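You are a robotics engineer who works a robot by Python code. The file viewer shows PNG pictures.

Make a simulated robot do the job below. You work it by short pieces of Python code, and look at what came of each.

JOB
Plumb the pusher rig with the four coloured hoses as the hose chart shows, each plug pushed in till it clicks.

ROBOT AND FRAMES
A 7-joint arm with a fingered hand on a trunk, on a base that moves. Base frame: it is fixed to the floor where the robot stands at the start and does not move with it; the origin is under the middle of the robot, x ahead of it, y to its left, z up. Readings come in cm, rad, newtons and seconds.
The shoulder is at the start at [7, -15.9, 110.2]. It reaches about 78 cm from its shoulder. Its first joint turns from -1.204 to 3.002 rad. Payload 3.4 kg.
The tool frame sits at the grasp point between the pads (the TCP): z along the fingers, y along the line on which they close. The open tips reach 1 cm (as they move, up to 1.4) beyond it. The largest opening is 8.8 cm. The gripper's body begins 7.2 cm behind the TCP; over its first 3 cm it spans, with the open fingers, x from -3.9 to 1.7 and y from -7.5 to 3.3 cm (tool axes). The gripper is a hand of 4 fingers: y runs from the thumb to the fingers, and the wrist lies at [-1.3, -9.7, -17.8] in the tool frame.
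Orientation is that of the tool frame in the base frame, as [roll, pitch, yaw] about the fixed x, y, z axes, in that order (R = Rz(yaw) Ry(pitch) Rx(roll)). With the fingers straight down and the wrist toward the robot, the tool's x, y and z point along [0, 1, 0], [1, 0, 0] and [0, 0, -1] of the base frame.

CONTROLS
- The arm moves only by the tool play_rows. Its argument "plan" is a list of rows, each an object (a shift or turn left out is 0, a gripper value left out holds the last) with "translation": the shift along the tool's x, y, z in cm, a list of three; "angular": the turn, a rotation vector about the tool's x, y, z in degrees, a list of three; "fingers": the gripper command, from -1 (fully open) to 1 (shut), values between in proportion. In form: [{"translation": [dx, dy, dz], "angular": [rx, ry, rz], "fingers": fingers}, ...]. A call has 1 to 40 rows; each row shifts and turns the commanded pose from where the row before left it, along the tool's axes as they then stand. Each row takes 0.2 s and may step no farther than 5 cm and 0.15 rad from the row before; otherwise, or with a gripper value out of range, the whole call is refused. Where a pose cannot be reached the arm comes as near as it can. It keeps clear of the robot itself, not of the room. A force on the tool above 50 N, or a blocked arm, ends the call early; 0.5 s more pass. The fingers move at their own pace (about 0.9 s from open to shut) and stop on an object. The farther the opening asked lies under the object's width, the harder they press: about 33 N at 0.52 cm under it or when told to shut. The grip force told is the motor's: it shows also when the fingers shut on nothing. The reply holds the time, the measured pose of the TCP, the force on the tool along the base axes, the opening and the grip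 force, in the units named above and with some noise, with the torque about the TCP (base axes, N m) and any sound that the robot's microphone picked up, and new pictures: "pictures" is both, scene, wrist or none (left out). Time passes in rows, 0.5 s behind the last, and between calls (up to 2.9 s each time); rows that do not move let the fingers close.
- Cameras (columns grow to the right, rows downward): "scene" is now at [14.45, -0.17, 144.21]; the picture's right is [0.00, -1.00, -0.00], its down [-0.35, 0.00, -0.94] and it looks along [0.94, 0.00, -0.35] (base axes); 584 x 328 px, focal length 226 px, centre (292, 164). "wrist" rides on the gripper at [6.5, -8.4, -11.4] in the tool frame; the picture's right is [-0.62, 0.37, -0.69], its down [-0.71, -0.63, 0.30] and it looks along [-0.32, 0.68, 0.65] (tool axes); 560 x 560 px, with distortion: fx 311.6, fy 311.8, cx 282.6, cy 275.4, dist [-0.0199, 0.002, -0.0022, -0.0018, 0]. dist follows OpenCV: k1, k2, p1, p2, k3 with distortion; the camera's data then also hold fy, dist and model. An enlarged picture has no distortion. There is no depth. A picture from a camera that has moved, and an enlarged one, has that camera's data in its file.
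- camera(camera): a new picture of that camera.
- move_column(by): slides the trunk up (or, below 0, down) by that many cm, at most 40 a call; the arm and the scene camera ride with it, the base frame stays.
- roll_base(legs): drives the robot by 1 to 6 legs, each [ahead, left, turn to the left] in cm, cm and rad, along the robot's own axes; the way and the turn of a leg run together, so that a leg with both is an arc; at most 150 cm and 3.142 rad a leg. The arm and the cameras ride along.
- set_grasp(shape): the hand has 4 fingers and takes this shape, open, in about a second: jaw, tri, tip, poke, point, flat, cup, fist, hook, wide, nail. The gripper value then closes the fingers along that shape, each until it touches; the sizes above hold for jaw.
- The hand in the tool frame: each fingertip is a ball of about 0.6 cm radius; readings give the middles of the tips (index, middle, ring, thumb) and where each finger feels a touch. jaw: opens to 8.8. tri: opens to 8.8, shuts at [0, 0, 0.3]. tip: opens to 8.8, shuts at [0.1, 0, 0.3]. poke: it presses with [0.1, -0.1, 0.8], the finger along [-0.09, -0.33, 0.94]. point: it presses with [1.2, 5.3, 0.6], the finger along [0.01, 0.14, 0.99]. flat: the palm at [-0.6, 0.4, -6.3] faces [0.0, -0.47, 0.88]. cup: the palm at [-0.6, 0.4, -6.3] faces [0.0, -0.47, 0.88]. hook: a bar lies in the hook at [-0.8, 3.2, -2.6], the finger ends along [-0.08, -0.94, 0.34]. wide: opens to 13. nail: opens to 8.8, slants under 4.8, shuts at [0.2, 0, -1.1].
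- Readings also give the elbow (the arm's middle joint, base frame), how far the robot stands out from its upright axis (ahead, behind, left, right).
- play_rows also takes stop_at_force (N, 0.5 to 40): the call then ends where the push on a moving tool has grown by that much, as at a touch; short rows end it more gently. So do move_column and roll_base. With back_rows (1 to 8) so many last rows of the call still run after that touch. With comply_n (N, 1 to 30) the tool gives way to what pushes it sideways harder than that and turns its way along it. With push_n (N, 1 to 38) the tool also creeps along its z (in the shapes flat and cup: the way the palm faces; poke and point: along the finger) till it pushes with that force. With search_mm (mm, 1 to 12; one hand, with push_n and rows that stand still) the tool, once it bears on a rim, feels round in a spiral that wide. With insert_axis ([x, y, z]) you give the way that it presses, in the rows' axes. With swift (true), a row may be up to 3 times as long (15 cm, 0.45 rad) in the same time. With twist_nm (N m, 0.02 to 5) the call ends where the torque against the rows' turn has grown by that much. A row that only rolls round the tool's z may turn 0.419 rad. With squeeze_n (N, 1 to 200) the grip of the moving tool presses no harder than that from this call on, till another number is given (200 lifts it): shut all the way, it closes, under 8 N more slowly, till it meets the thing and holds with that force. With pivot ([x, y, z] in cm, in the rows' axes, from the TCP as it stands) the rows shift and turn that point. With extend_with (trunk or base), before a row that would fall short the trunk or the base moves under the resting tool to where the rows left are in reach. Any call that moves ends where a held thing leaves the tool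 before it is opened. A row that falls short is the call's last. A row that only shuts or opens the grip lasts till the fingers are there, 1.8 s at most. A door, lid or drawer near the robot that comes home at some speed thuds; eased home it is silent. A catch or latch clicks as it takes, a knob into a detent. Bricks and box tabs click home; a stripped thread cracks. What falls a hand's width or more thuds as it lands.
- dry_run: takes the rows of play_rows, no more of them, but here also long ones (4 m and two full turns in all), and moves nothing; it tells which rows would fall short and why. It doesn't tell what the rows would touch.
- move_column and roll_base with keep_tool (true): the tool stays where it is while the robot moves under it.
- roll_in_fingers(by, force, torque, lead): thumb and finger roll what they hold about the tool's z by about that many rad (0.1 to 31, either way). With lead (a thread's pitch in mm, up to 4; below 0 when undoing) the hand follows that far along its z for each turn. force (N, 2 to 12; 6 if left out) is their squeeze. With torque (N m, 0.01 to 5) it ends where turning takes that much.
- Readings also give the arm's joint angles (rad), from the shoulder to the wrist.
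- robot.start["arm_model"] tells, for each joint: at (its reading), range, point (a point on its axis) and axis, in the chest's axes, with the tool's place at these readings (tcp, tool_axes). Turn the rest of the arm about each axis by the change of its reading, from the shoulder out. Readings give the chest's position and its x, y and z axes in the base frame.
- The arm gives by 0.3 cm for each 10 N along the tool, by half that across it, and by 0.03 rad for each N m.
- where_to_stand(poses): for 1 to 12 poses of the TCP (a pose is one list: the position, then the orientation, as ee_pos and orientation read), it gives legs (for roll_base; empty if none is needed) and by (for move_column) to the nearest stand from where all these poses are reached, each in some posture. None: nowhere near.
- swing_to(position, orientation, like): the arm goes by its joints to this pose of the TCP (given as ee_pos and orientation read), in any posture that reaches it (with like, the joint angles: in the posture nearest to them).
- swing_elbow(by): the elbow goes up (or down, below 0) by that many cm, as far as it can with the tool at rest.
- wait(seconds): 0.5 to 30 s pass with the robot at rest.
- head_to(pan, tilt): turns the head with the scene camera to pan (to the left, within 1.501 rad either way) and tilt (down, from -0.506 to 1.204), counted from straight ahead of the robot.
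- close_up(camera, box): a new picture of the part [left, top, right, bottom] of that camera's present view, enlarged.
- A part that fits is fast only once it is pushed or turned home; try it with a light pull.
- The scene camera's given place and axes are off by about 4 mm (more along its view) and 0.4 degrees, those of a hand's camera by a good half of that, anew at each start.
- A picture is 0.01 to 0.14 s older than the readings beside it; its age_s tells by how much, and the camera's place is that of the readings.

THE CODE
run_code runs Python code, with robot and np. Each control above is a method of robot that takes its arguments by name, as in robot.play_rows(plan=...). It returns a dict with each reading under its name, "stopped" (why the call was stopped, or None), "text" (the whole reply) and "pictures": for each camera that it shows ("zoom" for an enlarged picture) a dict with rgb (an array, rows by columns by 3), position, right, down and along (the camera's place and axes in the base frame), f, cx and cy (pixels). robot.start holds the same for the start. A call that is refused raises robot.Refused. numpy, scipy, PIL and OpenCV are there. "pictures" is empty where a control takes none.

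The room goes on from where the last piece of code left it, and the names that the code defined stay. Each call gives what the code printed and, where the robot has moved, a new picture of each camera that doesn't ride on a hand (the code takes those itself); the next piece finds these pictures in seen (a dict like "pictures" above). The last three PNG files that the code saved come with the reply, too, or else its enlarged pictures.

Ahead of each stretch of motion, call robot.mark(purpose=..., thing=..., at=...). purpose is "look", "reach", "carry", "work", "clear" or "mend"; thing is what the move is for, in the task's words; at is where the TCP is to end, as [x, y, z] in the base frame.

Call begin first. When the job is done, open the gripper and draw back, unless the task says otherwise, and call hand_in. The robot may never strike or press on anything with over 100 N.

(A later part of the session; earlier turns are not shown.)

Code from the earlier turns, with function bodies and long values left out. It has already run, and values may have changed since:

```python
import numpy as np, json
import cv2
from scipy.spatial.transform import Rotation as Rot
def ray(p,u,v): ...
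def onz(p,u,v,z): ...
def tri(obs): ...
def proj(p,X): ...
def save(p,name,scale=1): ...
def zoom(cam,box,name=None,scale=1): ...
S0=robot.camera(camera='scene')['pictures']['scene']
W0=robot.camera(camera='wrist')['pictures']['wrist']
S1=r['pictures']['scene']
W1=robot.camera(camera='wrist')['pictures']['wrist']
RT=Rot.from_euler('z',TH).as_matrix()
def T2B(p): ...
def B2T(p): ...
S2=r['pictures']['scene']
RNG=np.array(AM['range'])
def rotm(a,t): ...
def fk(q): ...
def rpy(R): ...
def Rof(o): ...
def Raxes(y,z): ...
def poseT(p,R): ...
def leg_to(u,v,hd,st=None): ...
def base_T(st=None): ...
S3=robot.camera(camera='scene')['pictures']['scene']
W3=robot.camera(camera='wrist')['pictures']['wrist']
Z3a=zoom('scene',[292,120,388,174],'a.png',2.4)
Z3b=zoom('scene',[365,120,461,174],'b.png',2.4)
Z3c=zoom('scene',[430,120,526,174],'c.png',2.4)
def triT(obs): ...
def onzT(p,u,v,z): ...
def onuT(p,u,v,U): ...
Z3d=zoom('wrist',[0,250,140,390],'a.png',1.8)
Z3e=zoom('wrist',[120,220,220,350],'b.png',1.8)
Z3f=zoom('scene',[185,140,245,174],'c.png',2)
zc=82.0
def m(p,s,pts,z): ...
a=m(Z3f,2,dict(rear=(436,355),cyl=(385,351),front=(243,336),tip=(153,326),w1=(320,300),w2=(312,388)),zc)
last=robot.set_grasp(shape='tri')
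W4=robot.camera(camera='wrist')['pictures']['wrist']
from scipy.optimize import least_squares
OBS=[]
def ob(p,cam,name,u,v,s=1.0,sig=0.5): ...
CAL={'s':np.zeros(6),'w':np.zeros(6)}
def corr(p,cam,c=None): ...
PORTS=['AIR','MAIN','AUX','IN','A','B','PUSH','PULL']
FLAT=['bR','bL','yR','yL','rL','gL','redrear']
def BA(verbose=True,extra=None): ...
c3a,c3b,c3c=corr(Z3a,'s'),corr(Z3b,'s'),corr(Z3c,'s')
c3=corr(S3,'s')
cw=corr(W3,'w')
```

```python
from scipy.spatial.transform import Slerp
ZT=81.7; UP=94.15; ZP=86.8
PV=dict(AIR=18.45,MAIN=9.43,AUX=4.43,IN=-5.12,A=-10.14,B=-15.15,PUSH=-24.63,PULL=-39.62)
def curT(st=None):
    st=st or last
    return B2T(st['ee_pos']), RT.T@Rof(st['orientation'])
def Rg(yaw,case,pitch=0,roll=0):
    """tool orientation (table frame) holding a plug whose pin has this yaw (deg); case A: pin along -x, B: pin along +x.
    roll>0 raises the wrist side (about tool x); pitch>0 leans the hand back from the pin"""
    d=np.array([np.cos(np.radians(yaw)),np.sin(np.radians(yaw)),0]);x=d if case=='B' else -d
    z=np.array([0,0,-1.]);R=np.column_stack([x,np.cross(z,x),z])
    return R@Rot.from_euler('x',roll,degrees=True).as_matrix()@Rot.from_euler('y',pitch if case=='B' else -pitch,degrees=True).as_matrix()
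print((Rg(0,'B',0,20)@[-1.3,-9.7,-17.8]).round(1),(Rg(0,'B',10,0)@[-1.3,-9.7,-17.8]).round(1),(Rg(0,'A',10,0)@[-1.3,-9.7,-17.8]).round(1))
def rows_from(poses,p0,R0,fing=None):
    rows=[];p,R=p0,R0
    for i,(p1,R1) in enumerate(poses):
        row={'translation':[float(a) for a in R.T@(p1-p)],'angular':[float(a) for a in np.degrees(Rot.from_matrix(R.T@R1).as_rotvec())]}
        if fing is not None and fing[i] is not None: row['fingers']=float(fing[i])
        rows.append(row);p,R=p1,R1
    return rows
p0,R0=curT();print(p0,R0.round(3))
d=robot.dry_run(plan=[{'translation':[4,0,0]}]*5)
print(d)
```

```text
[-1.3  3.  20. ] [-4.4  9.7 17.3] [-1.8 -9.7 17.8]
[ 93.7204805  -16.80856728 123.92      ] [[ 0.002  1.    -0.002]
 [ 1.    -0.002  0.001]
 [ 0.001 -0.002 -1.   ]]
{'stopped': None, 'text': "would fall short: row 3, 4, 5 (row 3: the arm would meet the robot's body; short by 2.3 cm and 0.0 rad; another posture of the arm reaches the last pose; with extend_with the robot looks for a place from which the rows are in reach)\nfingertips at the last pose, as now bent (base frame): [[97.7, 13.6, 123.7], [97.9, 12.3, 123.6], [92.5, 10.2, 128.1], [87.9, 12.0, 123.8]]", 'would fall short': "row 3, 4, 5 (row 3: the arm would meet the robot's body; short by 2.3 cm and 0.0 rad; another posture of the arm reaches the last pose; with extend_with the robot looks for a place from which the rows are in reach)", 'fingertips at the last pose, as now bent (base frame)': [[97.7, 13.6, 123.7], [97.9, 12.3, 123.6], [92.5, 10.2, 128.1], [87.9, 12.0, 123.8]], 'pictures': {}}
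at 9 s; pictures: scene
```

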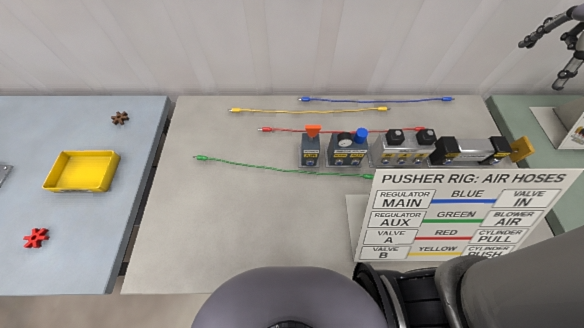

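```python
tcpZ,RZ,ptsZ,axZ=fk(np.zeros(7))
SH=np.array([7.0,-15.73,0.04]); ELZ=ptsZ[3]-SH; WRZ=ptsZ[5]-SH; ELZ[1]=0; WRZ[1]=0
WT=RZ.T@(ptsZ[5]-tcpZ); print(WT)
def Ry(t): return np.array([[np.cos(t),0,np.sin(t)],[0,1,0],[-np.sin(t),0,np.cos(t)]])
_q4=np.linspace(0.035,2.513,500); _d4=np.array([np.linalg.norm(ELZ+Ry(t)@(WRZ-ELZ)) for t in _q4])
_i=_d4.argmax(); print(_q4[_i],_d4[_i],_d4[-1])
def chest_of(b,zc):
    return np.array([b[0],b[1],zc]),Rot.from_euler('z',b[2]).as_matrix()
def ik(p,R,ch,psi):
    """all joint solutions for TCP pose (table frame), chest (pos,R), swivel psi (0: elbow up, >0: outward/right)"""
    c,Rc=ch;pc=Rc.T@(p-c);Rt=Rc.T@R;w=pc+Rt@WT-SH;d=np.linalg.norm(w)
    if d>_d4[_i]-0.05 or d<_d4[-1]: return []
    q4=np.interp(-d,-_d4[_i:],_q4[_i:]);w0=ELZ+Ry(q4)@(WRZ-ELZ)
    a0=w0/np.linalg.norm(w0);e0=ELZ-a0*(ELZ@a0);e0/=np.linalg.norm(e0)
    if e0[0]<0 and q4<0.3: pass
    a=w/d;up=np.array([0,0,1.])-a*a[2];up/=np.linalg.norm(up);e=np.cos(psi)*up+np.sin(psi)*np.cross(a,up)
    Ru=np.column_stack([a,e,np.cross(a,e)])@np.column_stack([a0,e0,np.cross(a0,e0)]).T
    # Ru=Ry(-q1)Rx(-q2)Rz(-q3)
    y,x,z=Rot.from_matrix(Ru).as_euler('YXZ');out=[]
    Rw=(Ru@Ry(q4)).T@Rt@RZ.T
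    a5,a6,a7=Rot.from_matrix(Rw).as_euler('ZYZ')
    wrap=lambda t:(t+np.pi)%(2*np.pi)-np.pi
    for s in [(-y,-x,-z),(wrap(-y+np.pi),np.pi+x,wrap(-z+np.pi))]:
        for ww in [(-a5,-a6,-a7),(wrap(-a5+np.pi),a6,wrap(-a7+np.pi))]:
            q=np.array([*s,q4,*ww])
            if np.all(q>=RNG[:,0]) and np.all(q<=RNG[:,1]): out.append(q)
    return out
def psi_of(q):
    _,_,pts,_=fk(q);w=pts[5]-SH;a=w/np.linalg.norm(w);up=np.array([0,0,1.])-a*a[2];up/=np.linalg.norm(up);e=pts[3]-SH
    return np.arctan2(e@np.cross(a,up),e@up)
def chest_now(st=None):
    st=st or last
    return B2T(st['chest position']),RT.T@np.array(st['chest axes']).T
q=np.array(last['joint angles']);print(np.degrees(psi_of(q)),ik(*curT(),chest_now(),psi_of(q)-(-0.02)),q)
BOX={'blower':([94.1,15.8,81],[101.5,21.2,92.7]),'nozzle':([97.5,16,92],[99.5,20.8,99.8]),'reg':([95.7,1.8,81],[101.5,12,92.7]),'regtop':([96.5,2.5,92],[100.4,11.6,97.1]),
 'valve':([95.7,-17.7,81],[101.5,-2.8,92.7]),'sol1':([96.5,-7.6,92],[100.4,-3.6,97]),'sol2':([96.5,-16.7,92],[100.4,-12.6,97]),'cyl':([95.7,-42.2,81],[101.5,-22.3,90.9]),'pusher':([95,-49.5,82],[102.5,-47.5,91])}
def dbox(P,b):
    lo,hi=np.array(b[0]),np.array(b[1]);return np.linalg.norm(np.maximum(0,np.maximum(lo-P,P-hi)),axis=-1)
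CH0=np.array([66.8,0,81.9]);CH1=np.array([81.8,0,108.4]);CHd=(CH1-CH0);CHl=np.linalg.norm(CHd);CHd/=CHl
def dchart(P):
    Q=P-CH0;s=np.clip(Q@CHd,0,CHl);C=CH0+s[:,None]*CHd;C[:,1]=np.clip(P[:,1],-34.5,7.5);d=np.linalg.norm(P-C,axis=1)
    for gv in (-26.4,-0.6):
        a=np.array([84.6,gv,82]);b=np.array([76,gv,98]);t=np.clip((P-a)@(b-a)/((b-a)@(b-a)),0,1);d=np.minimum(d,np.linalg.norm(P-a-t[:,None]*(b-a),axis=1))
    return d
HANDS=[([6.5,-8.4,-11.4],2.5),([-1.1,-2.5,-8.5],3.0),([-1.1,0.5,-8.3],2.7),([-1.2,-5,-11.5],3.3),([0.3,-4.2,-6.5],1.8),([-1.3,-7.3,-14.6],3.6),([-1.3,-9.7,-17.8],4.2),([-2.3,0.5,-4.5],1.0),([0,-2.6,-2.5],1.0),([0,3.2,-3.5],1.3)]
WALL=129.0
def spheres(q,ch):
    c,Rc=ch;t,R,pts,_=fk(q);S=[];r=[];nm=[]
    for s in np.linspace(0,1,6): S.append(SH+(pts[3]-SH)*s);r.append(5.5);nm.append('upper')
    for s in np.linspace(0.1,1,10): S.append(pts[3]+(pts[5]-pts[3])*s);r.append(5.0-0.8*s);nm.append('fore')
    for i,(h,rr) in enumerate(HANDS): S.append(t+R@h);r.append(rr);nm.append('cam' if i==0 else 'hand%d'%i)
    return np.array(S)@Rc.T+c,np.array(r),nm,np.array(S)
def clear(q,ch):
    S,r,nm,Sc=spheres(q,ch);o={}
    d=dchart(S)-r;o['chart']=(round(float(d.min()),1),nm[d.argmin()])
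    d=np.min([dbox(S,b) for b in BOX.values()],axis=0)-r;o['rig']=(round(float(d.min()),1),nm[d.argmin()])
    d=WALL-S[:,0]-r;o['wall']=(round(float(d.min()),1),nm[d.argmin()])
    d=np.linalg.norm(Sc-[4,0,26],axis=1)-r-11;o['head']=(round(float(d.min()),1),nm[d.argmin()])
    d=dbox(Sc[3:],([-8,-6,-25],[8,6,0]))-5-r[3:];o['chest']=(round(float(d.min()),1),nm[3+d.argmin()])
    return o
def jm(q): return float(np.minimum(q-RNG[:,0],RNG[:,1]-q).min())
print(clear(q,chest_now()))
def table(p,R,b,zc,psis=range(-30,121,15)):
    ch=chest_of(b,zc)
    for ps in psis:
        for q in ik(np.array(p,float),R,ch,np.radians(ps)):
            print(ps,q.round(2),round(jm(q),2),clear(q,ch))
b=(52,32,np.radians(35))
print('gL');table([98.3,54.3,82.8],Rg(83,'B'),b,121)
print('AIR');table([90.5,18.45,87],Rg(0,'B'),b,121)
```

```text
[ -1.26345691  -9.68929374 -17.78797691]
0.19887575150300602 57.47338078914387 23.165712081144637
-2.644768599277079 [] [ 2.964  0.129 -0.806  1.658  0.648 -0.894 -1.124]
{'chart': (19.2, 'hand8'), 'rig': (28.9, 'hand8'), 'wall': (30.9, 'hand9'), 'head': (5.9, 'upper'), 'chest': (10.4, 'upper')}
gL
0 [ 1.94 -0.33  0.12  1.65 -1.68 -0.56  2.68] 0.07 {'chart': (19.6, 'upper'), 'rig': (29.2, 'hand2'), 'wall': (26.2, 'hand9'), 'head': (12.8, 'upper'), 'chest': (5.0, 'upper')}
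0 [ 1.94 -0.33  0.12  1.65  1.47  0.56 -0.46] 0.07 {'chart': (19.6, 'upper'), 'rig': (29.2, 'hand2'), 'wall': (26.2, 'hand9'), 'head': (12.8, 'upper'), 'chest': (5.0, 'upper')}
15 [ 1.9  -0.14  0.29  1.65 -1.82 -0.75  2.62] 0.27 {'chart': (19.6, 'upper'), 'rig': (27.9, 'fore'), 'wall': (26.2, 'hand9'), 'head': (13.5, 'upper'), 'chest': (6.6, 'upper')}
15 [ 1.9  -0.14  0.29  1.65  1.33  0.75 -0.52] 0.27 {'chart': (19.6, 'upper'), 'rig': (27.9, 'fore'), 'wall': (26.2, 'hand9'), 'head': (13.5, 'upper'), 'chest': (6.6, 'upper')}
30 [ 1.83  0.05  0.46  1.65 -1.95 -0.93  2.55] 0.45 {'chart': (19.6, 'upper'), 'rig': (25.5, 'fore'), 'wall': (26.2, 'hand9'), 'head': (14.0, 'upper'), 'chest': (8.1, 'upper')}
30 [ 1.83  0.05  0.46  1.65  1.2   0.93 -0.6 ] 0.45 {'chart': (19.6, 'upper'), 'rig': (25.5, 'fore'), 'wall': (26.2, 'hand9'), 'head': (14.0, 'upper'), 'chest': (8.1, 'upper')}
45 [ 1.73  0.21  0.65  1.65 -2.08 -1.1   2.45] 0.55 {'chart': (19.0, 'upper'), 'rig': (22.3, 'fore'), 'wall': (26.2, 'hand9'), 'head': (14.0, 'upper'), 'chest': (9.4, 'upper')}
45 [ 1.73  0.21  0.65  1.65  1.06  1.1  -0.69] 0.61 {'chart': (19.0, 'upper'), 'rig': (22.3, 'fore'), 'wall': (26.2, 'hand9'), 'head': (14.0, 'upper'), 'chest': (9.4, 'upper')}
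60 [ 1.59  0.35  0.86  1.65 -2.22 -1.25  2.34] 0.64 {'chart': (17.7, 'upper'), 'rig': (17.8, 'upper'), 'wall': (26.2, 'hand9'), 'head': (14.0, 'upper'), 'chest': (10.4, 'upper')}
60 [ 1.59  0.35  0.86  1.65  0.92  1.25 -0.8 ] 0.75 {'chart': (17.7, 'upper'), 'rig': (17.8, 'upper'), 'wall': (26.2, 'hand9'), 'head': (14.0, 'upper'), 'chest': (10.4, 'upper')}
75 [ 1.41  0.46  1.11  1.65 -2.37 -1.39  2.21] 0.49 {'chart': (15.9, 'upper'), 'rig': (12.9, 'upper'), 'wall': (26.2, 'hand9'), 'head': (14.0, 'upper'), 'chest': (10.9, 'upper')}
75 [ 1.41  0.46  1.11  1.65  0.77  1.39 -0.93] 0.61 {'chart': (15.9, 'upper'), 'rig': (12.9, 'upper'), 'wall': (26.2, 'hand9'), 'head': (14.0, 'upper'), 'chest': (10.9, 'upper')}
90 [ 1.2   0.53  1.38  1.65 -2.54 -1.51  2.07] 0.33 {'chart': (13.8, 'upper'), 'rig': (8.4, 'upper'), 'wall': (26.2, 'hand9'), 'head': (14.0, 'upper'), 'chest': (10.8, 'upper')}
90 [ 1.2   0.53  1.38  1.65  0.61  1.51 -1.07] 0.49 {'chart': (13.8, 'upper'), 'rig': (8.4, 'upper'), 'wall': (26.2, 'hand9'), 'head': (14.0, 'upper'), 'chest': (10.8, 'upper')}
105 [ 0.97  0.53  1.67  1.65 -2.72 -1.61  1.9 ] 0.15 {'chart': (12.1, 'upper'), 'rig': (5.3, 'upper'), 'wall': (26.2, 'hand9'), 'head': (14.0, 'upper'), 'chest': (10.0, 'upper')}
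105 [ 0.97  0.53  1.67  1.65  0.42  1.61 -1.24] 0.4 {'chart': (12.1, 'upper'), 'rig': (5.3, 'upper'), 'wall': (26.2, 'hand9'), 'head': (14.0, 'upper'), 'chest': (10.0, 'upper')}
120 [ 0.75  0.49  1.95  1.65  0.23  1.67 -1.42] 0.34 {'chart': (11.4, 'upper'), 'rig': (5.2, 'upper'), 'wall': (26.2, 'hand9'), 'head': (14.0, 'upper'), 'chest': (8.6, 'upper')}
AIR
-30 [ 2.04 -0.14 -0.4   2.32  2.1   0.17 -0.04] 0.2 {'chart': (14.0, 'hand2'), 'rig': (1.9, 'hand4'), 'wall': (29.5, 'cam'), 'head': (13.0, 'upper'), 'chest': (7.3, 'upper')}
-15 [ 2.13  0.09 -0.31  2.32 -1.43 -0.39 -2.9 ] 0.1 {'chart': (14.0, 'hand2'), 'rig': (1.9, 'hand4'), 'wall': (29.5, 'cam'), 'head': (13.2, 'upper'), 'chest': (9.2, 'upper')}
-15 [ 2.13  0.09 -0.31  2.32  1.72  0.39  0.24] 0.2 {'chart': (14.0, 'hand2'), 'rig': (1.9, 'hand4'), 'wall': (29.5, 'cam'), 'head': (13.2, 'upper'), 'chest': (9.2, 'upper')}
0 [ 2.19  0.32 -0.22  2.32 -1.57 -0.63 -2.87] 0.13 {'chart': (14.0, 'hand2'), 'rig': (1.9, 'hand4'), 'wall': (29.5, 'cam'), 'head': (13.7, 'upper'), 'chest': (11.0, 'upper')}
0 [ 2.19  0.32 -0.22  2.32  1.57  0.63  0.27] 0.2 {'chart': (14.0, 'hand2'), 'rig': (1.9, 'hand4'), 'wall': (29.5, 'cam'), 'head': (13.7, 'upper'), 'chest': (11.0, 'upper')}
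15 [ 2.24  0.56 -0.15  2.32 -1.67 -0.86 -2.89] 0.11 {'chart': (14.0, 'hand2'), 'rig': (1.9, 'hand4'), 'wall': (29.5, 'cam'), 'head': (14.0, 'upper'), 'chest': (12.6, 'upper')}
15 [ 2.24  0.56 -0.15  2.32  1.47  0.86  0.25] 0.2 {'chart': (14.0, 'hand2'), 'rig': (1.9, 'hand4'), 'wall': (29.5, 'cam'), 'head': (14.0, 'upper'), 'chest': (12.6, 'upper')}
30 [ 2.28  0.81 -0.08  2.32 -1.77 -1.1  -2.93] 0.07 {'chart': (14.0, 'hand2'), 'rig': (1.9, 'hand4'), 'wall': (29.5, 'cam'), 'head': (14.0, 'upper'), 'chest': (14.0, 'upper')}
30 [ 2.28  0.81 -0.08  2.32  1.38  1.1   0.21] 0.2 {'chart': (14.0, 'hand2'), 'rig': (1.9, 'hand4'), 'wall': (29.5, 'cam'), 'head': (14.0, 'upper'), 'chest': (14.0, 'upper')}
45 [ 2.29  1.05  0.01  2.32 -1.86 -1.32 -2.99] 0.01 {'chart': (11.8, 'fore'), 'rig': (1.9, 'hand4'), 'wall': (29.5, 'cam'), 'head': (14.0, 'upper'), 'chest': (15.0, 'upper')}
45 [2.29 1.05 0.01 2.32 1.28 1.32 0.15] 0.2 {'chart': (11.8, 'fore'), 'rig': (1.9, 'hand4'), 'wall': (29.5, 'cam'), 'head': (14.0, 'upper'), 'chest': (15.0, 'upper')}
60 [2.25 1.29 0.14 2.32 1.18 1.55 0.07] 0.2 {'chart': (8.2, 'fore'), 'rig': (1.9, 'hand4'), 'wall': (29.5, 'cam'), 'head': (14.0, 'upper'), 'chest': (15.6, 'upper')}
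75 [ 1.37  1.51  1.11  2.32  1.05  1.76 -0.03] 0.2 {'chart': (3.8, 'fore'), 'rig': (1.9, 'hand4'), 'wall': (29.5, 'cam'), 'head': (14.0, 'upper'), 'chest': (15.9, 'upper')}
90 [ 2.77  1.8  -0.2   2.32 -2.24 -1.95  2.97] 0.03 {'chart': (-0.8, 'fore'), 'rig': (1.9, 'hand4'), 'wall': (29.5, 'cam'), 'head': (14.0, 'upper'), 'chest': (15.5, 'upper')}
90 [ 2.77  1.8  -0.2   2.32  0.9   1.95 -0.17] 0.05 {'chart': (-0.8, 'fore'), 'rig': (1.9, 'hand4'), 'wall': (29.5, 'cam'), 'head': (14.0, 'upper'), 'chest': (15.5, 'upper')}
at 9 s; pictures: none, as the robot has not moved
```

```python
def table(p,R,b,zc,psis=range(-30,91,15),minj=0.0):
    ch=chest_of(b,zc)
    for ps in psis:
        for q in ik(np.array(p,float),R,ch,np.radians(ps)):
            c=clear(q,ch)
            if jm(q)>=minj: print('  ',ps,q.round(2),round(jm(q),2),' '.join('%s %s/%s'%(k,*v) for k,v in c.items() if v[0]<10))
b=(51,26,np.radians(30))
for n,p,R in [('gL',[98.3,54.3,83],Rg(83,'B')),('AIR',[90.5,18.45,87],Rg(0,'B')),('gR',[82,22,83],Rg(-70,'A')),('AUX',[90.5,4.4,87],Rg(0,'A')),('AUX in',[92.6,4.4,87],Rg(0,'A',5)),('rL',[110,33,83],Rg(90,'B')),('A',[90.5,-10.1,87],Rg(0,'B',0,20)),('A',[92.6,-10.1,87],Rg(0,'B',0,20))]:
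    print(n);table(p,R,b,121,range(-15,61,15))
```

```text
gL
   15 [ 1.79 -0.33  0.32  1.27 -1.5  -0.76  2.28] 0.08 chest 4.8/upper
   15 [ 1.79 -0.33  0.32  1.27  1.64  0.76 -0.86] 0.08 chest 4.8/upper
   30 [ 1.73 -0.18  0.51  1.27 -1.71 -0.92  2.27] 0.22 chest 6.0/upper
   30 [ 1.73 -0.18  0.51  1.27  1.44  0.92 -0.87] 0.22 chest 6.0/upper
   45 [ 1.64 -0.05  0.71  1.27 -1.9  -1.06  2.23] 0.35 chest 7.1/upper
   45 [ 1.64 -0.05  0.71  1.27  1.25  1.06 -0.91] 0.35 chest 7.1/upper
   60 [ 1.52  0.06  0.91  1.27 -2.08 -1.2   2.16] 0.46 chest 7.8/upper
   60 [ 1.52  0.06  0.91  1.27  1.06  1.2  -0.98] 0.46 chest 7.8/upper
AIR
   -15 [ 2.13 -0.19 -0.15  2.17 -0.78 -0.45  2.92] 0.08 rig 1.9/hand4 chest 6.7/upper
   -15 [ 2.13 -0.19 -0.15  2.17  2.36  0.45 -0.22] 0.21 rig 1.9/hand4 chest 6.7/upper
   0 [ 2.16  0.05 -0.03  2.17  2.01  0.64  0.03] 0.34 rig 1.9/hand4 chest 8.7/upper
   15 [ 2.15  0.28  0.08  2.17 -1.34 -0.85 -3.  ] 0.0 rig 1.9/hand4
   15 [2.15 0.28 0.08 2.17 1.8  0.85 0.14] 0.34 rig 1.9/hand4
   30 [ 2.11  0.52  0.21  2.17 -1.5  -1.08 -2.96] 0.04 rig 1.9/hand4
   30 [2.11 0.52 0.21 2.17 1.65 1.08 0.18] 0.34 rig 1.9/hand4
   45 [ 2.03  0.74  0.38  2.17 -1.63 -1.3  -2.96] 0.05 rig 1.9/hand4
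   45 [2.03 0.74 0.38 2.17 1.51 1.3  0.18] 0.34 rig 1.9/hand4
   60 [ 1.86  0.95  0.62  2.17 -1.75 -1.53 -2.98] 0.02 chart 8.9/fore rig 1.9/hand4
   60 [1.86 0.95 0.62 2.17 1.39 1.53 0.16] 0.34 chart 8.9/fore rig 1.9/hand4
gR
AUX
   -15 [ 2.33  0.79 -0.86  1.9  -2.14  0.94  0.05] 0.61 chart 4.3/cam rig 1.9/hand7
   -15 [-0.81  2.36  2.28  1.9  -2.14  0.94  0.05] 0.21 chart 4.3/cam rig 1.9/hand7
   0 [ 2.58  0.93 -0.91  1.9   0.73 -0.78 -2.92] 0.09 chart 4.3/cam rig 1.9/hand7
   0 [ 2.58  0.93 -0.91  1.9  -2.41  0.78  0.23] 0.38 chart 4.3/cam rig 1.9/hand7
   0 [-0.56  2.22  2.23  1.9   0.73 -0.78 -2.92] 0.09 chart 4.3/cam rig 1.9/hand7
   0 [-0.56  2.22  2.23  1.9  -2.41  0.78  0.23] 0.33 chart 4.3/cam rig 1.9/hand7
   15 [ 2.91  1.05 -1.03  1.9   0.37 -0.67 -2.65] 0.06 chart 3.7/fore rig 1.9/hand7
   15 [ 2.91  1.05 -1.03  1.9  -2.77  0.67  0.49] 0.06 chart 3.7/fore rig 1.9/hand7
   15 [-0.23  2.09  2.11  1.9   0.37 -0.67 -2.65] 0.35 chart 3.7/fore rig 1.9/hand7
   15 [-0.23  2.09  2.11  1.9  -2.77  0.67  0.49] 0.09 chart 3.7/fore rig 1.9/hand7
   30 [ 0.2   2.    1.86  1.9  -0.05 -0.64 -2.31] 0.56 chart 2.5/fore rig 1.9/hand7
   45 [ 0.74  1.98  1.52  1.9  -0.47 -0.7  -1.98] 0.59 chart 1.0/fore rig 1.9/hand7
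   45 [0.74 1.98 1.52 1.9  2.67 0.7  1.16] 0.19 chart 1.0/fore rig 1.9/hand7
   60 [ 1.26  2.02  1.2   1.9  -0.81 -0.82 -1.74] 0.54 chart -0.6/fore rig 1.9/hand7
   60 [1.26 2.02 1.2  1.9  2.34 0.82 1.4 ] 0.53 chart -0.6/fore rig 1.9/hand7
AUX in
   -15 [ 2.32  0.78 -0.85  1.89 -2.05  0.95 -0.04] 0.63 chart 5.5/fore rig 0.2/hand7
   -15 [-0.82  2.36  2.29  1.89 -2.05  0.95 -0.04] 0.21 chart 5.5/fore rig 0.2/hand7
   0 [ 2.57  0.92 -0.89  1.89 -2.32  0.78  0.12] 0.4 chart 4.9/fore rig 0.2/hand7
   0 [-0.57  2.22  2.25  1.89 -2.32  0.78  0.12] 0.32 chart 4.9/fore rig 0.2/hand7
   15 [ 2.89  1.05 -1.01  1.89  0.48 -0.65 -2.77] 0.08 chart 4.2/fore rig 0.2/hand7
   15 [ 2.89  1.05 -1.01  1.89 -2.67  0.65  0.37] 0.08 chart 4.2/fore rig 0.2/hand7
   15 [-0.25  2.09  2.13  1.89  0.48 -0.65 -2.77] 0.23 chart 4.2/fore rig 0.2/hand7
   15 [-0.25  2.09  2.13  1.89 -2.67  0.65  0.37] 0.2 chart 4.2/fore rig 0.2/hand7
   30 [ 0.18  2.    1.9   1.89  0.04 -0.6  -2.43] 0.57 chart 2.9/fore rig 0.2/hand7
   45 [ 0.72  1.96  1.55  1.89 -0.41 -0.64 -2.08] 0.6 chart 1.4/fore rig 0.2/hand7
   45 [0.72 1.96 1.55 1.89 2.73 0.64 1.07] 0.13 chart 1.4/fore rig 0.2/hand7
   60 [ 1.25  2.01  1.21  1.89 -0.78 -0.76 -1.81] 0.56 chart -0.4/fore rig 0.2/hand7
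   60 [1.25 2.01 1.21 1.89 2.37 0.76 1.33] 0.5 chart -0.4/fore rig 0.2/hand7
rL
   -15 [ 1.89 -0.09 -0.21  1.61 -2.7  -0.28 -2.99] 0.01 rig 6.7/hand6 chest 7.5/upper
   -15 [ 1.89 -0.09 -0.21  1.61  0.44  0.28  0.15] 0.31 rig 6.8/hand6 chest 7.5/upper
   0 [ 1.92  0.1  -0.03  1.61 -2.43 -0.39  2.81] 0.19 rig 6.7/hand6 chest 9.0/upper
   0 [ 1.92  0.1  -0.03  1.61  0.71  0.39 -0.33] 0.5 rig 6.7/hand6 chest 9.0/upper
   15 [ 1.91  0.29  0.15  1.61 -2.34 -0.51  2.5 ] 0.5 rig 6.4/fore
   15 [ 1.91  0.29  0.15  1.61  0.8   0.51 -0.64] 0.69 rig 6.4/fore
   30 [ 1.86  0.48  0.34  1.61 -2.33 -0.65  2.27] 0.53 rig 5.8/fore
   30 [ 1.86  0.48  0.34  1.61  0.81  0.65 -0.87] 0.88 rig 5.8/fore
   45 [ 1.76  0.65  0.57  1.61 -2.36 -0.78  2.07] 0.5 rig 4.8/fore
   45 [ 1.76  0.65  0.57  1.61  0.78  0.78 -1.07] 0.9 rig 4.8/fore
   60 [ 1.59  0.79  0.86  1.61 -2.43 -0.91  1.89] 0.43 chart 7.4/upper rig 3.6/fore
   60 [ 1.59  0.79  0.86  1.61  0.71  0.91 -1.25] 0.9 chart 7.4/upper rig 3.6/fore
A
   -15 [ 2.47  0.78 -1.02  1.98  0.17 -0.02  0.77] 0.5 chart 3.0/fore rig 1.2/cam
   -15 [-0.67  2.36  2.12  1.98  0.17 -0.02  0.77] 0.21 chart 3.0/fore rig 1.2/cam
   0 [ 2.76  0.89 -1.1   1.98 -1.54 -0.21  2.33] 0.21 chart 2.6/fore rig 1.2/cam
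   0 [ 2.76  0.89 -1.1   1.98  1.6   0.21 -0.81] 0.21 chart 2.6/fore rig 1.2/cam
   0 [-0.38  2.25  2.05  1.98 -1.54 -0.21  2.33] 0.32 chart 2.6/fore rig 1.2/cam
   0 [-0.38  2.25  2.05  1.98  1.6   0.21 -0.81] 0.32 chart 2.6/fore rig 1.2/cam
   15 [-0.03  2.16  1.9   1.98 -1.67 -0.43  2.31] 0.41 chart 2.2/fore rig 1.2/cam
   15 [-0.03  2.16  1.9   1.98  1.47  0.43 -0.83] 0.41 chart 2.2/fore rig 1.2/cam
   30 [ 0.37  2.11  1.69  1.98 -1.77 -0.64  2.25] 0.46 chart 1.4/fore rig 1.2/cam
   30 [ 0.37  2.11  1.69  1.98  1.38  0.64 -0.9 ] 0.46 chart 1.4/fore rig 1.2/cam
   45 [ 0.81  2.11  1.45  1.98 -1.86 -0.85  2.17] 0.46 chart 0.4/fore rig 1.2/cam
   45 [ 0.81  2.11  1.45  1.98  1.28  0.85 -0.97] 0.46 chart 0.4/fore rig 1.2/cam
   60 [ 1.22  2.16  1.24  1.98 -1.96 -1.05  2.08] 0.41 chart -0.8/fore rig 1.2/cam
   60 [ 1.22  2.16  1.24  1.98  1.18  1.05 -1.06] 0.41 chart -0.8/fore rig 1.2/cam
A
   -15 [ 2.43  0.77 -0.97  1.91 -0.01 -0.08  0.99] 0.54 chart 4.9/fore rig 1.2/cam
   -15 [-0.71  2.37  2.17  1.91 -0.01 -0.08  0.99] 0.2 chart 4.9/fore rig 1.2/cam
   0 [ 2.7   0.89 -1.02  1.91 -1.3  -0.23  2.13] 0.27 chart 4.6/fore rig 1.2/cam
   0 [ 2.7   0.89 -1.02  1.91  1.84  0.23 -1.02] 0.27 chart 4.6/fore rig 1.2/cam
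   0 [-0.44  2.25  2.12  1.91 -1.3  -0.23  2.13] 0.32 chart 4.6/fore rig 1.2/cam
   0 [-0.44  2.25  2.12  1.91  1.84  0.23 -1.02] 0.32 chart 4.6/fore rig 1.2/cam
   15 [-0.11  2.15  1.99  1.91 -1.55 -0.44  2.22] 0.42 chart 3.9/fore rig 1.2/cam
   15 [-0.11  2.15  1.99  1.91  1.6   0.44 -0.92] 0.42 chart 3.9/fore rig 1.2/cam
   30 [ 0.29  2.08  1.79  1.91 -1.69 -0.65  2.2 ] 0.49 chart 3.0/fore rig 1.2/cam
   30 [ 0.29  2.08  1.79  1.91  1.45  0.65 -0.94] 0.49 chart 3.0/fore rig 1.2/cam
   45 [ 0.75  2.06  1.53  1.91 -1.81 -0.85  2.15] 0.51 chart 1.9/fore rig 1.2/cam
   45 [ 0.75  2.06  1.53  1.91  1.34  0.85 -0.99] 0.51 chart 1.9/fore rig 1.2/cam
   60 [ 1.2   2.09  1.28  1.91 -1.92 -1.05  2.07] 0.47 chart 0.2/fore rig 1.2/cam
   60 [ 1.2   2.09  1.28  1.91  1.22  1.05 -1.07] 0.47 chart 0.2/fore rig 1.2/cam
at 9 s; pictures: none, as the robot has not moved
```

```python
for b in [(47,27,np.radians(35))]:
  print(b)
  for n,p,R in [('gL pre',[98.3,54.3,93],Rg(83,'B')),('gL',[98.3,54.3,83],Rg(83,'B')),('lift',[89,55,124],Rg(60,'B')),('lift',[89,55,124],Rg(30,'B',-30)),('AUX',[90.5,4.4,87],Rg(0,'B',0,25)),('gR',[90,30,83],Rg(-90,'A')),('AIR',[90.5,18.45,87],Rg(0,'A'))]:
    print(n);table(p,R,b,121,range(0,91,15),0.1)
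```

```text
(47, 27, np.float64(0.6108652381980153))
gL pre
   0 [ 2.13 -0.28  0.17  1.48 -1.16 -0.61  2.04] 0.13 chest 5.5/upper
   0 [ 2.13 -0.28  0.17  1.48  1.98  0.61 -1.1 ] 0.13 chest 5.5/upper
   15 [ 2.08 -0.1   0.35  1.48 -1.42 -0.77  2.12] 0.3 chest 7.0/upper
   15 [ 2.08 -0.1   0.35  1.48  1.72  0.77 -1.03] 0.3 chest 7.0/upper
   30 [ 2.    0.06  0.54  1.48 -1.62 -0.94  2.13] 0.46 chest 8.2/upper
   30 [ 2.    0.06  0.54  1.48  1.52  0.94 -1.02] 0.46 chest 8.2/upper
   45 [ 1.9   0.21  0.74  1.48 -1.81 -1.11  2.1 ] 0.61 chest 9.3/upper
   45 [ 1.9   0.21  0.74  1.48  1.34  1.11 -1.04] 0.61 chest 9.3/upper
   60 [ 1.76  0.32  0.97  1.48 -1.98 -1.28  2.04] 0.72 
   60 [ 1.76  0.32  0.97  1.48  1.16  1.28 -1.1 ] 0.72 
   75 [ 1.58  0.41  1.22  1.48 -2.16 -1.43  1.95] 0.58 
   75 [ 1.58  0.41  1.22  1.48  0.98  1.43 -1.19] 0.58 
   90 [ 1.39  0.44  1.49  1.48 -2.35 -1.56  1.85] 0.44 
   90 [ 1.39  0.44  1.49  1.48  0.79  1.56 -1.3 ] 0.44 
gL
   15 [ 1.79 -0.16  0.28  1.28 -1.55 -0.72  2.25] 0.25 chest 6.4/upper
   15 [ 1.79 -0.16  0.28  1.28  1.59  0.72 -0.89] 0.25 chest 6.4/upper
   30 [ 1.73 -0.01  0.48  1.28 -1.75 -0.88  2.23] 0.39 chest 7.6/upper
   30 [ 1.73 -0.01  0.48  1.28  1.39  0.88 -0.91] 0.39 chest 7.6/upper
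   45 [ 1.64  0.12  0.69  1.28 -1.93 -1.02  2.18] 0.53 chest 8.6/upper
   45 [ 1.64  0.12  0.69  1.28  1.21  1.02 -0.96] 0.53 chest 8.6/upper
   60 [ 1.52  0.23  0.92  1.28 -2.11 -1.16  2.11] 0.64 chest 9.3/upper
   60 [ 1.52  0.23  0.92  1.28  1.03  1.16 -1.03] 0.64 chest 9.3/upper
   75 [ 1.38  0.31  1.17  1.28 -2.29 -1.28  2.01] 0.57 chest 9.6/upper
   75 [ 1.38  0.31  1.17  1.28  0.85  1.28 -1.13] 0.72 chest 9.6/upper
   90 [ 1.22  0.36  1.43  1.28 -2.48 -1.39  1.9 ] 0.38 chest 9.5/upper
   90 [ 1.22  0.36  1.43  1.28  0.66  1.39 -1.24] 0.62 chest 9.5/upper
lift
   0 [ 2.73 -0.24  0.49  1.29 -0.65 -1.47  1.77] 0.17 head 1.4/upper chest 6.0/upper
   0 [ 2.73 -0.24  0.49  1.29  2.5   1.47 -1.37] 0.17 head 1.4/upper chest 6.0/upper
   15 [ 2.64 -0.1   0.68  1.29 -0.86 -1.58  1.88] 0.3 head 4.3/upper chest 7.1/upper
   15 [ 2.64 -0.1   0.68  1.29  2.28  1.58 -1.26] 0.3 head 4.3/upper chest 7.1/upper
   30 [ 2.52  0.01  0.88  1.29 -1.07 -1.71  1.97] 0.3 head 7.2/upper chest 7.9/upper
   30 [ 2.52  0.01  0.88  1.29  2.07  1.71 -1.17] 0.3 head 7.2/upper chest 7.9/upper
   45 [ 2.39  0.1   1.1   1.29 -1.27 -1.85  2.03] 0.16 head 9.6/upper chest 8.5/upper
   45 [ 2.39  0.1   1.1   1.29  1.87  1.85 -1.11] 0.16 head 9.6/upper chest 8.5/upper
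lift
AUX
   0 [ 2.56  0.75 -0.8   2.11 -1.42 -0.19  2.55] 0.4 chart 2.8/fore rig 1.4/cam
   0 [ 2.56  0.75 -0.8   2.11  1.73  0.19 -0.59] 0.4 chart 2.8/fore rig 1.4/cam
   0 [-0.58  2.39  2.34  2.11 -1.42 -0.19  2.55] 0.17 chart 2.8/fore rig 1.4/cam
   0 [-0.58  2.39  2.34  2.11  1.73  0.19 -0.59] 0.17 chart 2.8/fore rig 1.4/cam
   15 [ 2.81  0.9  -0.87  2.11 -1.6  -0.41  2.6 ] 0.15 chart 2.5/fore rig 1.4/cam
   15 [ 2.81  0.9  -0.87  2.11  1.54  0.41 -0.55] 0.15 chart 2.5/fore rig 1.4/cam
   15 [-0.33  2.24  2.27  2.11 -1.6  -0.41  2.6 ] 0.29 chart 2.5/fore rig 1.4/cam
   15 [-0.33  2.24  2.27  2.11  1.54  0.41 -0.55] 0.29 chart 2.5/fore rig 1.4/cam
   30 [ 0.01  2.1   2.12  2.11 -1.7  -0.64  2.56] 0.4 chart 2.1/fore rig 1.4/cam
   30 [ 0.01  2.1   2.12  2.11  1.44  0.64 -0.58] 0.4 chart 2.1/fore rig 1.4/cam
   45 [ 0.47  2.01  1.83  2.11 -1.8  -0.86  2.5 ] 0.4 chart 1.2/fore rig 1.4/cam
   45 [ 0.47  2.01  1.83  2.11  1.34  0.86 -0.64] 0.4 chart 1.2/fore rig 1.4/cam
   60 [ 1.03  1.99  1.43  2.11 -1.89 -1.07  2.43] 0.4 chart 0.1/fore rig 1.4/cam
   60 [ 1.03  1.99  1.43  2.11  1.25  1.07 -0.71] 0.4 chart 0.1/fore rig 1.4/cam
   75 [ 1.54  2.06  1.1   2.11 -2.   -1.28  2.34] 0.4 chart -1.6/fore rig 1.4/cam
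   75 [ 1.54  2.06  1.1   2.11  1.15  1.28 -0.8 ] 0.4 chart -1.6/fore rig 1.3/cam
   90 [ 1.91  2.19  0.91  2.11 -2.11 -1.48  2.23] 0.37 chart -3.4/fore rig 1.3/cam
   90 [ 1.91  2.19  0.91  2.11  1.03  1.48 -0.91] 0.37 chart -3.4/fore rig 1.3/cam
gR
   0 [ 1.99  0.08 -0.04  2.27  0.39  0.9   0.18] 0.25 rig 5.8/hand2 chest 8.9/upper
   15 [ 1.98  0.32  0.07  2.27  0.42  0.99 -0.08] 0.25 rig 5.8/hand2
   30 [ 1.95  0.56  0.18  2.27 -2.71 -1.09  2.81] 0.15 rig 5.8/hand2
   30 [ 1.95  0.56  0.18  2.27  0.43  1.09 -0.33] 0.25 rig 5.8/hand2
   45 [ 1.87  0.8   0.33  2.27 -2.74 -1.18  2.58] 0.13 chart 9.8/fore rig 5.8/hand2
   45 [ 1.87  0.8   0.33  2.27  0.41  1.18 -0.56] 0.25 chart 9.8/fore rig 5.8/hand2
   60 [ 1.7   1.02  0.57  2.27  0.36  1.27 -0.79] 0.25 chart 5.6/fore rig 5.8/hand2
   75 [ 1.32  1.19  1.02  2.27  0.3   1.35 -1.02] 0.25 chart 1.2/fore rig 5.8/hand2
   90 [ 0.63  1.23  1.76  2.27  0.22  1.41 -1.25] 0.25 chart -3.6/fore rig 5.8/hand2
AIR
   0 [ 2.37  0.73 -0.6   2.02 -2.01  0.69  0.18] 0.5 chart 4.7/cam rig 0.3/hand7
   15 [ 2.56  0.92 -0.61  2.02  0.8  -0.51 -2.74] 0.26 chart 4.2/fore rig 0.3/hand7
   15 [ 2.56  0.92 -0.61  2.02 -2.34  0.51  0.4 ] 0.41 chart 4.2/fore rig 0.3/hand7
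   30 [ 2.82  1.1  -0.7   2.02  0.26 -0.4  -2.32] 0.15 chart 3.5/fore rig 0.3/hand7
   30 [-0.32  2.04  2.44  2.02  0.26 -0.4  -2.32] 0.12 chart 3.5/fore rig 0.3/hand7
   45 [ 0.12  1.89  2.17  2.02 -0.4  -0.41 -1.76] 0.4 chart 2.3/fore rig 0.3/hand7
   45 [0.12 1.89 2.17 2.02 2.75 0.41 1.38] 0.12 chart 2.3/fore rig 0.3/hand7
   60 [ 0.91  1.82  1.53  2.02 -0.88 -0.54 -1.38] 0.5 chart 0.6/fore rig 0.3/hand7
   60 [0.91 1.82 1.53 2.02 2.26 0.54 1.76] 0.5 chart 0.6/fore rig 0.3/hand7
   75 [ 1.68  1.9   0.93  2.02 -1.18 -0.73 -1.19] 0.5 chart -1.7/fore rig 0.3/hand7
   75 [1.68 1.9  0.93 2.02 1.96 0.73 1.95] 0.5 chart -1.7/fore rig 0.3/hand7
   90 [-1.05  1.08 -2.46  2.02 -1.38 -0.94 -1.11] 0.1 chart -3.6/fore rig 0.3/hand7
   90 [-1.05  1.08 -2.46  2.02  1.76  0.94  2.03] 0.1 chart -3.6/fore rig 0.3/hand7
   90 [ 2.09  2.06  0.68  2.02 -1.38 -0.94 -1.11] 0.5 chart -3.6/fore rig 0.3/hand7
   90 [2.09 2.06 0.68 2.02 1.76 0.94 2.03] 0.5 chart -3.6/fore rig 0.3/hand7
at 9 s; pictures: none, as the robot has not moved
```

```python
def status(st=None):
    st=st or last
    p,R=curT(st);q=np.array(st['joint angles'])
    print('t',st['time_s'],'stopped',st['stopped'],'TCP',p.round(2),'x',R[:,0].round(3),'z',R[:,2].round(3))
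    print(' F(T)',B2T(st['ft_force']).round(1),'M',B2T(st['moment']).round(2),'open',st['opening'],'grip',st['grip_force'],'tips',st['fingertips'])
    print(' q',q,'psi',round(float(np.degrees(psi_of(q))),1),'base',base_T(st).round(2),'chest z',st['chest position'][2],clear(q,chest_now(st)))
    known={'time_s','ee_pos','orientation','ft_force','moment','opening','grip_force','shape','fingertips','joint angles','elbow','trunk travel left (down, up)','robot x, y, heading','stands out','chest position','chest axes','head pan, tilt','text','pictures','stopped'}
    for k in st:
        if k not in known: print('  *',k,':',st[k])
def mark(purpose,thing,pT): robot.mark(purpose=purpose,thing=thing,at=[round(float(a),1) for a in T2B(pT)])
def pick_q(p,R,psi,ch=None,near=None):
    qs=ik(np.array(p,float),R,ch or chest_now(),np.radians(psi))
    near=np.array([2,0.5,0,1.5,1,1,-0.5]) if near is None else near
    return min(qs,key=lambda q:np.abs(q-near).sum())
def swing(p,R,q):
    global last
    last=robot.swing_to(position=[float(a) for a in T2B(p)],orientation=rpy(RT@R),like=[float(a) for a in q]);status()
c3f=corr(Z3f,'s');a=m(c3f,2,dict(rear=(436,355),front=(243,336),tip=(153,326)),82.5);print(a)
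d=a['tip']-a['rear'];d/=np.linalg.norm(d);yawG=np.degrees(np.arctan2(d[1],d[0]));gp=a['front']-1.6*d;print(yawG,gp)
mark('reach','green hose, left plug',gp+[0,0,0.6])
last=robot.roll_base(legs=[leg_to(49,28,np.radians(30))]);status()
S4=robot.camera(camera='scene')['pictures']['scene']
pre=gp+[0,0,9];Rp=Rg(yawG,'B');q1=pick_q(pre,Rp,25);q0=np.array(last['joint angles']);print(q1)
for s in np.linspace(0,1,9):
    q=q0+(q1-q0)*s;ch=chest_now();print((ch[1]@fk(q)[0]+ch[0]).round(1),clear(q,ch))
save(S4,'a.png',2.5)
```

```text
{'rear': array([98.15472045, 52.23153914, 82.5       ]), 'front': array([98.53200683, 55.62864235, 82.5       ]), 'tip': array([98.73102862, 57.22172245, 82.5       ])}
83.41218837293098 [98.3484455  54.03920684 82.5       ]
t 11.0 stopped None TCP [107.33  14.18 123.75] x [-0.504  0.864  0.003] z [-0.003  0.002 -1.   ]
 F(T) [-1.4 -0.9  0.4] M [0.01 0.01 0.01] open 8.62 grip 0.1 tips [[0.7, 4.88, 0.25], [-0.66, 5.01, 0.35], [-2.1, -0.52, -4.59], [0.01, -5.05, 0.12]]
 q [ 2.962  0.131 -0.808  1.656  0.648 -0.894 -1.124] psi -2.7 base [48.59 27.86  0.53] chest z 120.87 {'chart': (19.5, 'upper'), 'rig': (26.1, 'hand8'), 'wall': (18.0, 'hand9'), 'head': (5.9, 'upper'), 'chest': (10.5, 'upper')}
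[ 2.02030433 -0.07689224  0.50750316  1.51887965  1.53579508  0.88201631
 -0.94525816]
[107.   14.3 123.8] {'chart': (19.5, 'upper'), 'rig': (26.1, 'hand8'), 'wall': (18.0, 'hand9'), 'head': (5.9, 'upper'), 'chest': (10.5, 'upper')}
[111.9  21.  121.9] {'chart': (19.5, 'upper'), 'rig': (25.3, 'hand8'), 'wall': (13.5, 'hand9'), 'head': (6.5, 'upper'), 'chest': (10.1, 'upper')}
[115.1  28.1 119.1] {'chart': (19.5, 'upper'), 'rig': (24.6, 'hand8'), 'wall': (10.5, 'hand9'), 'head': (7.3, 'upper'), 'chest': (9.6, 'upper')}
[116.5  34.9 115.4] {'chart': (19.5, 'upper'), 'rig': (24.9, 'hand8'), 'wall': (9.2, 'hand9'), 'head': (8.2, 'upper'), 'chest': (9.2, 'upper')}
[116.1  41.1 111. ] {'chart': (19.5, 'upper'), 'rig': (25.2, 'hand3'), 'wall': (9.5, 'hand9'), 'head': (9.3, 'upper'), 'chest': (8.8, 'upper')}
[114.1  46.2 106. ] {'chart': (19.5, 'upper'), 'rig': (24.8, 'hand5'), 'wall': (11.4, 'hand9'), 'head': (10.4, 'upper'), 'chest': (8.3, 'upper')}
[110.4  50.1 100.8] {'chart': (19.5, 'upper'), 'rig': (25.6, 'hand5'), 'wall': (14.9, 'hand9'), 'head': (11.3, 'upper'), 'chest': (7.9, 'upper')}
[105.1  52.7  95.8] {'chart': (19.5, 'upper'), 'rig': (27.1, 'fore'), 'wall': (19.8, 'hand9'), 'head': (12.2, 'upper'), 'chest': (7.5, 'upper')}
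[98.4 54.  91.5] {'chart': (19.4, 'upper'), 'rig': (28.3, 'fore'), 'wall': (26.2, 'hand9'), 'head': (13.0, 'upper'), 'chest': (7.0, 'upper')}
at 11 s; pictures: scene, a.png
```

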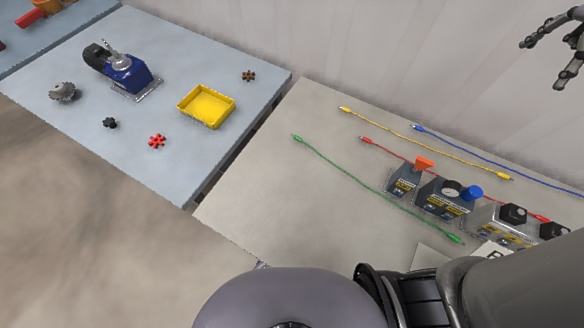

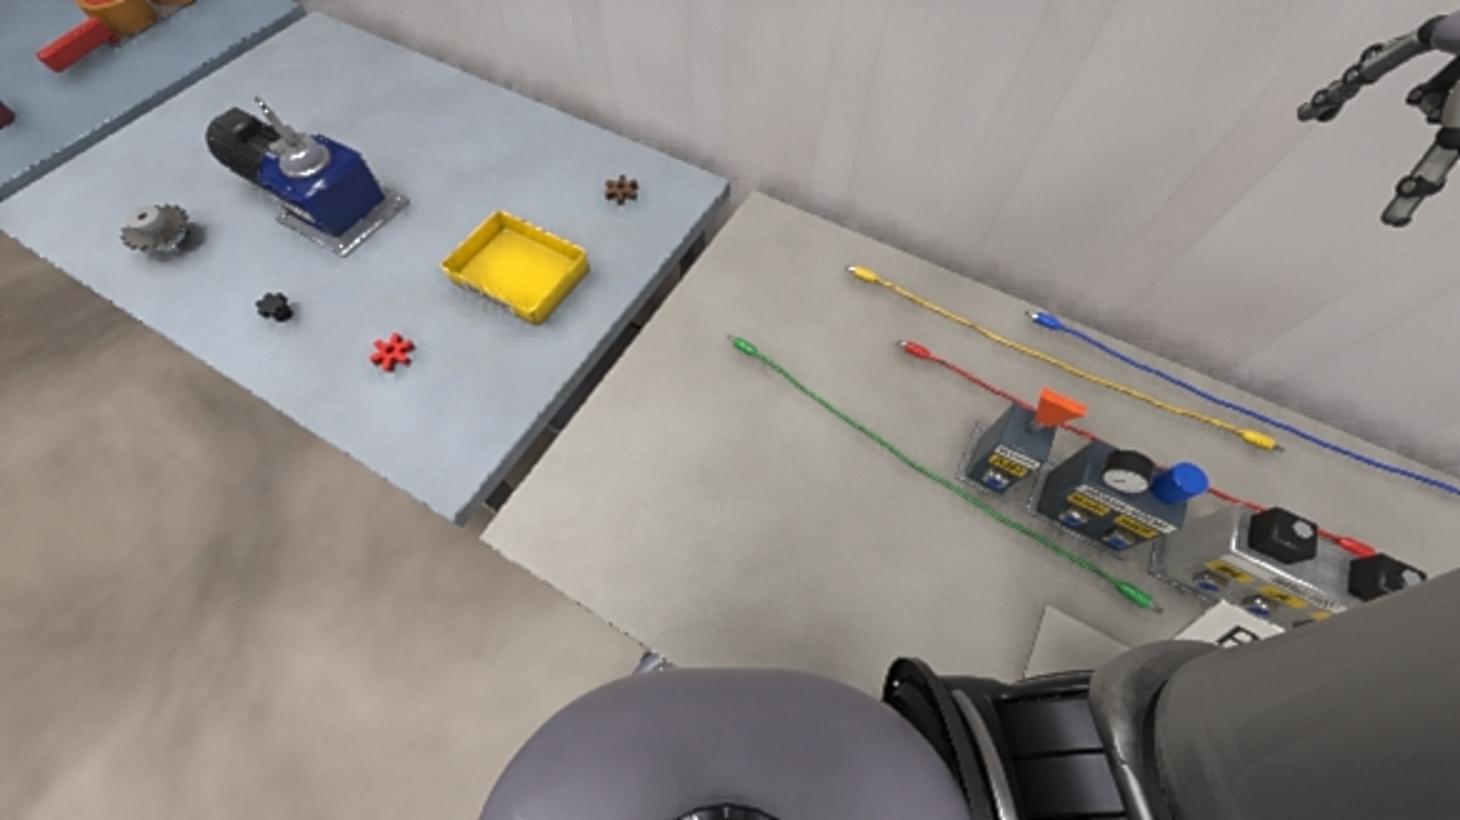

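```python
def ring(p,cam,name,dbg=False):
    """centre of a port's blue ring near its predicted place"""
    q=corr(p,cam);X=np.array([UP,PV[name],ZP]);c=proj(q,T2B(X))
    pts=np.array([proj(q,T2B(X+[0,1.5*np.cos(t),1.5*np.sin(t)])) for t in np.linspace(0,2*np.pi,24)])
    mk=np.zeros(p['rgb'].shape[:2],np.uint8);cv2.fillPoly(mk,[pts.astype(np.int32)],1);mk=cv2.dilate(mk,np.ones((9,9),np.uint8))
    im=cv2.GaussianBlur(p['rgb'].astype(np.float32),(0,0),0.8);bl=(im[...,2]-im[...,0])/(im[...,2]+im[...,0]+20)
    if mk.sum()==0: return None
    th=0.5*np.percentile(bl[mk>0],93);b=((bl>max(th,0.12))&(mk>0)).astype(np.uint8)
    cs,_=cv2.findContours(b,cv2.RETR_EXTERNAL,cv2.CHAIN_APPROX_NONE)
    if not cs: return None
    h=cv2.convexHull(max(cs,key=cv2.contourArea));M=cv2.moments(h)
    if M['m00']<20: return None
    cc=np.array([M['m10']/M['m00'],M['m01']/M['m00']])+0.5
    exp=cv2.contourArea(np.array([proj(q,T2B(X+[0,0.9*np.cos(t),0.9*np.sin(t)])) for t in np.linspace(0,2*np.pi,48)],np.float32))
    return cc,c,M['m00']/exp
def zoom_at(cam,X,half,name=None,scale=1,p=None):
    p=p or robot.camera(camera=cam)['pictures'][cam];c=proj(corr(p,cam[0]),T2B(X));H,W=p['rgb'].shape[:2]
    hx=half*(584/328 if cam=='scene' else 1);x=np.clip(c[0],hx,W-hx);y=np.clip(c[1],half,H-half)
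    return zoom(cam,[x-hx,y-half,x+hx,y+half],name,scale)
Z4a=zoom_at('scene',[94,11,87],27,'a.png',2);Z4b=zoom_at('scene',[94,-6,87],27)
for p,ns in [(Z3a,['AIR','MAIN','AUX']),(Z3b,['IN','A','B','PUSH']),(Z3c,['PUSH','PULL']),(Z4a,['AIR','MAIN','AUX']),(Z4b,['IN','A'])]:
    for n in ns: print(n,ring(p,'s',n))
for n in ['A','B']: print(n,ring(Z3d,'w',n))
Z4c=zoom_at('scene',gp,27)
swing(pre,Rp,q1)
S5=robot.camera(camera='scene')['pictures']['scene'];save(S5,'b.png',2.5)
W5=robot.camera(camera='wrist')['pictures']['wrist'];save(W5,'c.png',1.5)
```

```text
AIR (array([110.74032825, 263.31438062]), array([109.77510036, 261.49521571]), 0.95034684623266)
MAIN (array([287.36790267, 262.66994979]), array([286.3704195 , 261.35110731]), 0.9642662555574735)
AUX (array([385.13778298, 262.25409836]), array([384.11521925, 261.27134388]), 0.9557367459281972)
IN (array([127.8640185 , 261.00525431]), array([127.118764 , 261.1192316]), 0.8901809960995439)
A (array([225.07763713, 260.73881857]), array([224.95079852, 261.03939699]), 0.8882353008082237)
B (array([322.8512949 , 260.15079365]), array([322.4838619 , 260.95980635]), 0.8986650568292983)
PUSH (array([507.30072464, 259.53099839]), array([506.75349916, 260.80943541]), 0.935270919858916)
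PUSH (array([112.63560698, 259.48781973]), array([111.95349916, 260.80943541]), 0.9273641536197181)
PULL (array([402.79151139, 258.08509317]), array([402.5691603 , 260.57228213]), 0.913641273608972)
AIR (array([139.46457607,  90.29355401]), array([136.13387505,  86.1726049 ]), 0.9713187789705645)
MAIN (array([328.63531618, 182.65139335]), array([324.31722254, 178.85258106]), 0.9581112279234543)
AUX (array([438.67067669, 236.26566416]), array([433.88439778, 232.8142271 ]), 0.97107675119)
IN (array([273.58961353, 153.83115942]), array([267.99292625, 151.34082653]), 0.9083270971600494)
A (array([396.36415525, 213.74863014]), array([390.29201133, 211.57291636]), 0.9081473250840115)
A (array([122.91203704, 394.1087963 ]), array([122.49183346, 393.92691889]), 0.9359148691101233)
B (array([263.68867314, 492.95598706]), array([262.25877751, 492.98809084]), 0.9522766084823026)
t 14.6 stopped None TCP [98.5  53.94 91.46] x [0.113 0.994 0.004] z [ 0.     0.004 -1.   ]
 F(T) [-0.1 -0.1  0.2] M [ 0.03 -0.02  0.  ] open 8.62 grip 0.1 tips [[0.7, 4.88, 0.25], [-0.66, 5.01, 0.35], [-2.1, -0.52, -4.59], [0.01, -5.05, 0.12]]
 q [ 2.014 -0.07   0.517  1.525  1.517  0.887 -0.934] psi 25.7 base [48.6  27.86  0.52] chest z 121.02 {'chart': (19.4, 'upper'), 'rig': (28.2, 'fore'), 'wall': (26.1, 'hand9'), 'head': (13.0, 'upper'), 'chest': (7.1, 'upper')}
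at 15 s; pictures: scene, a.png, b.png, c.png
```

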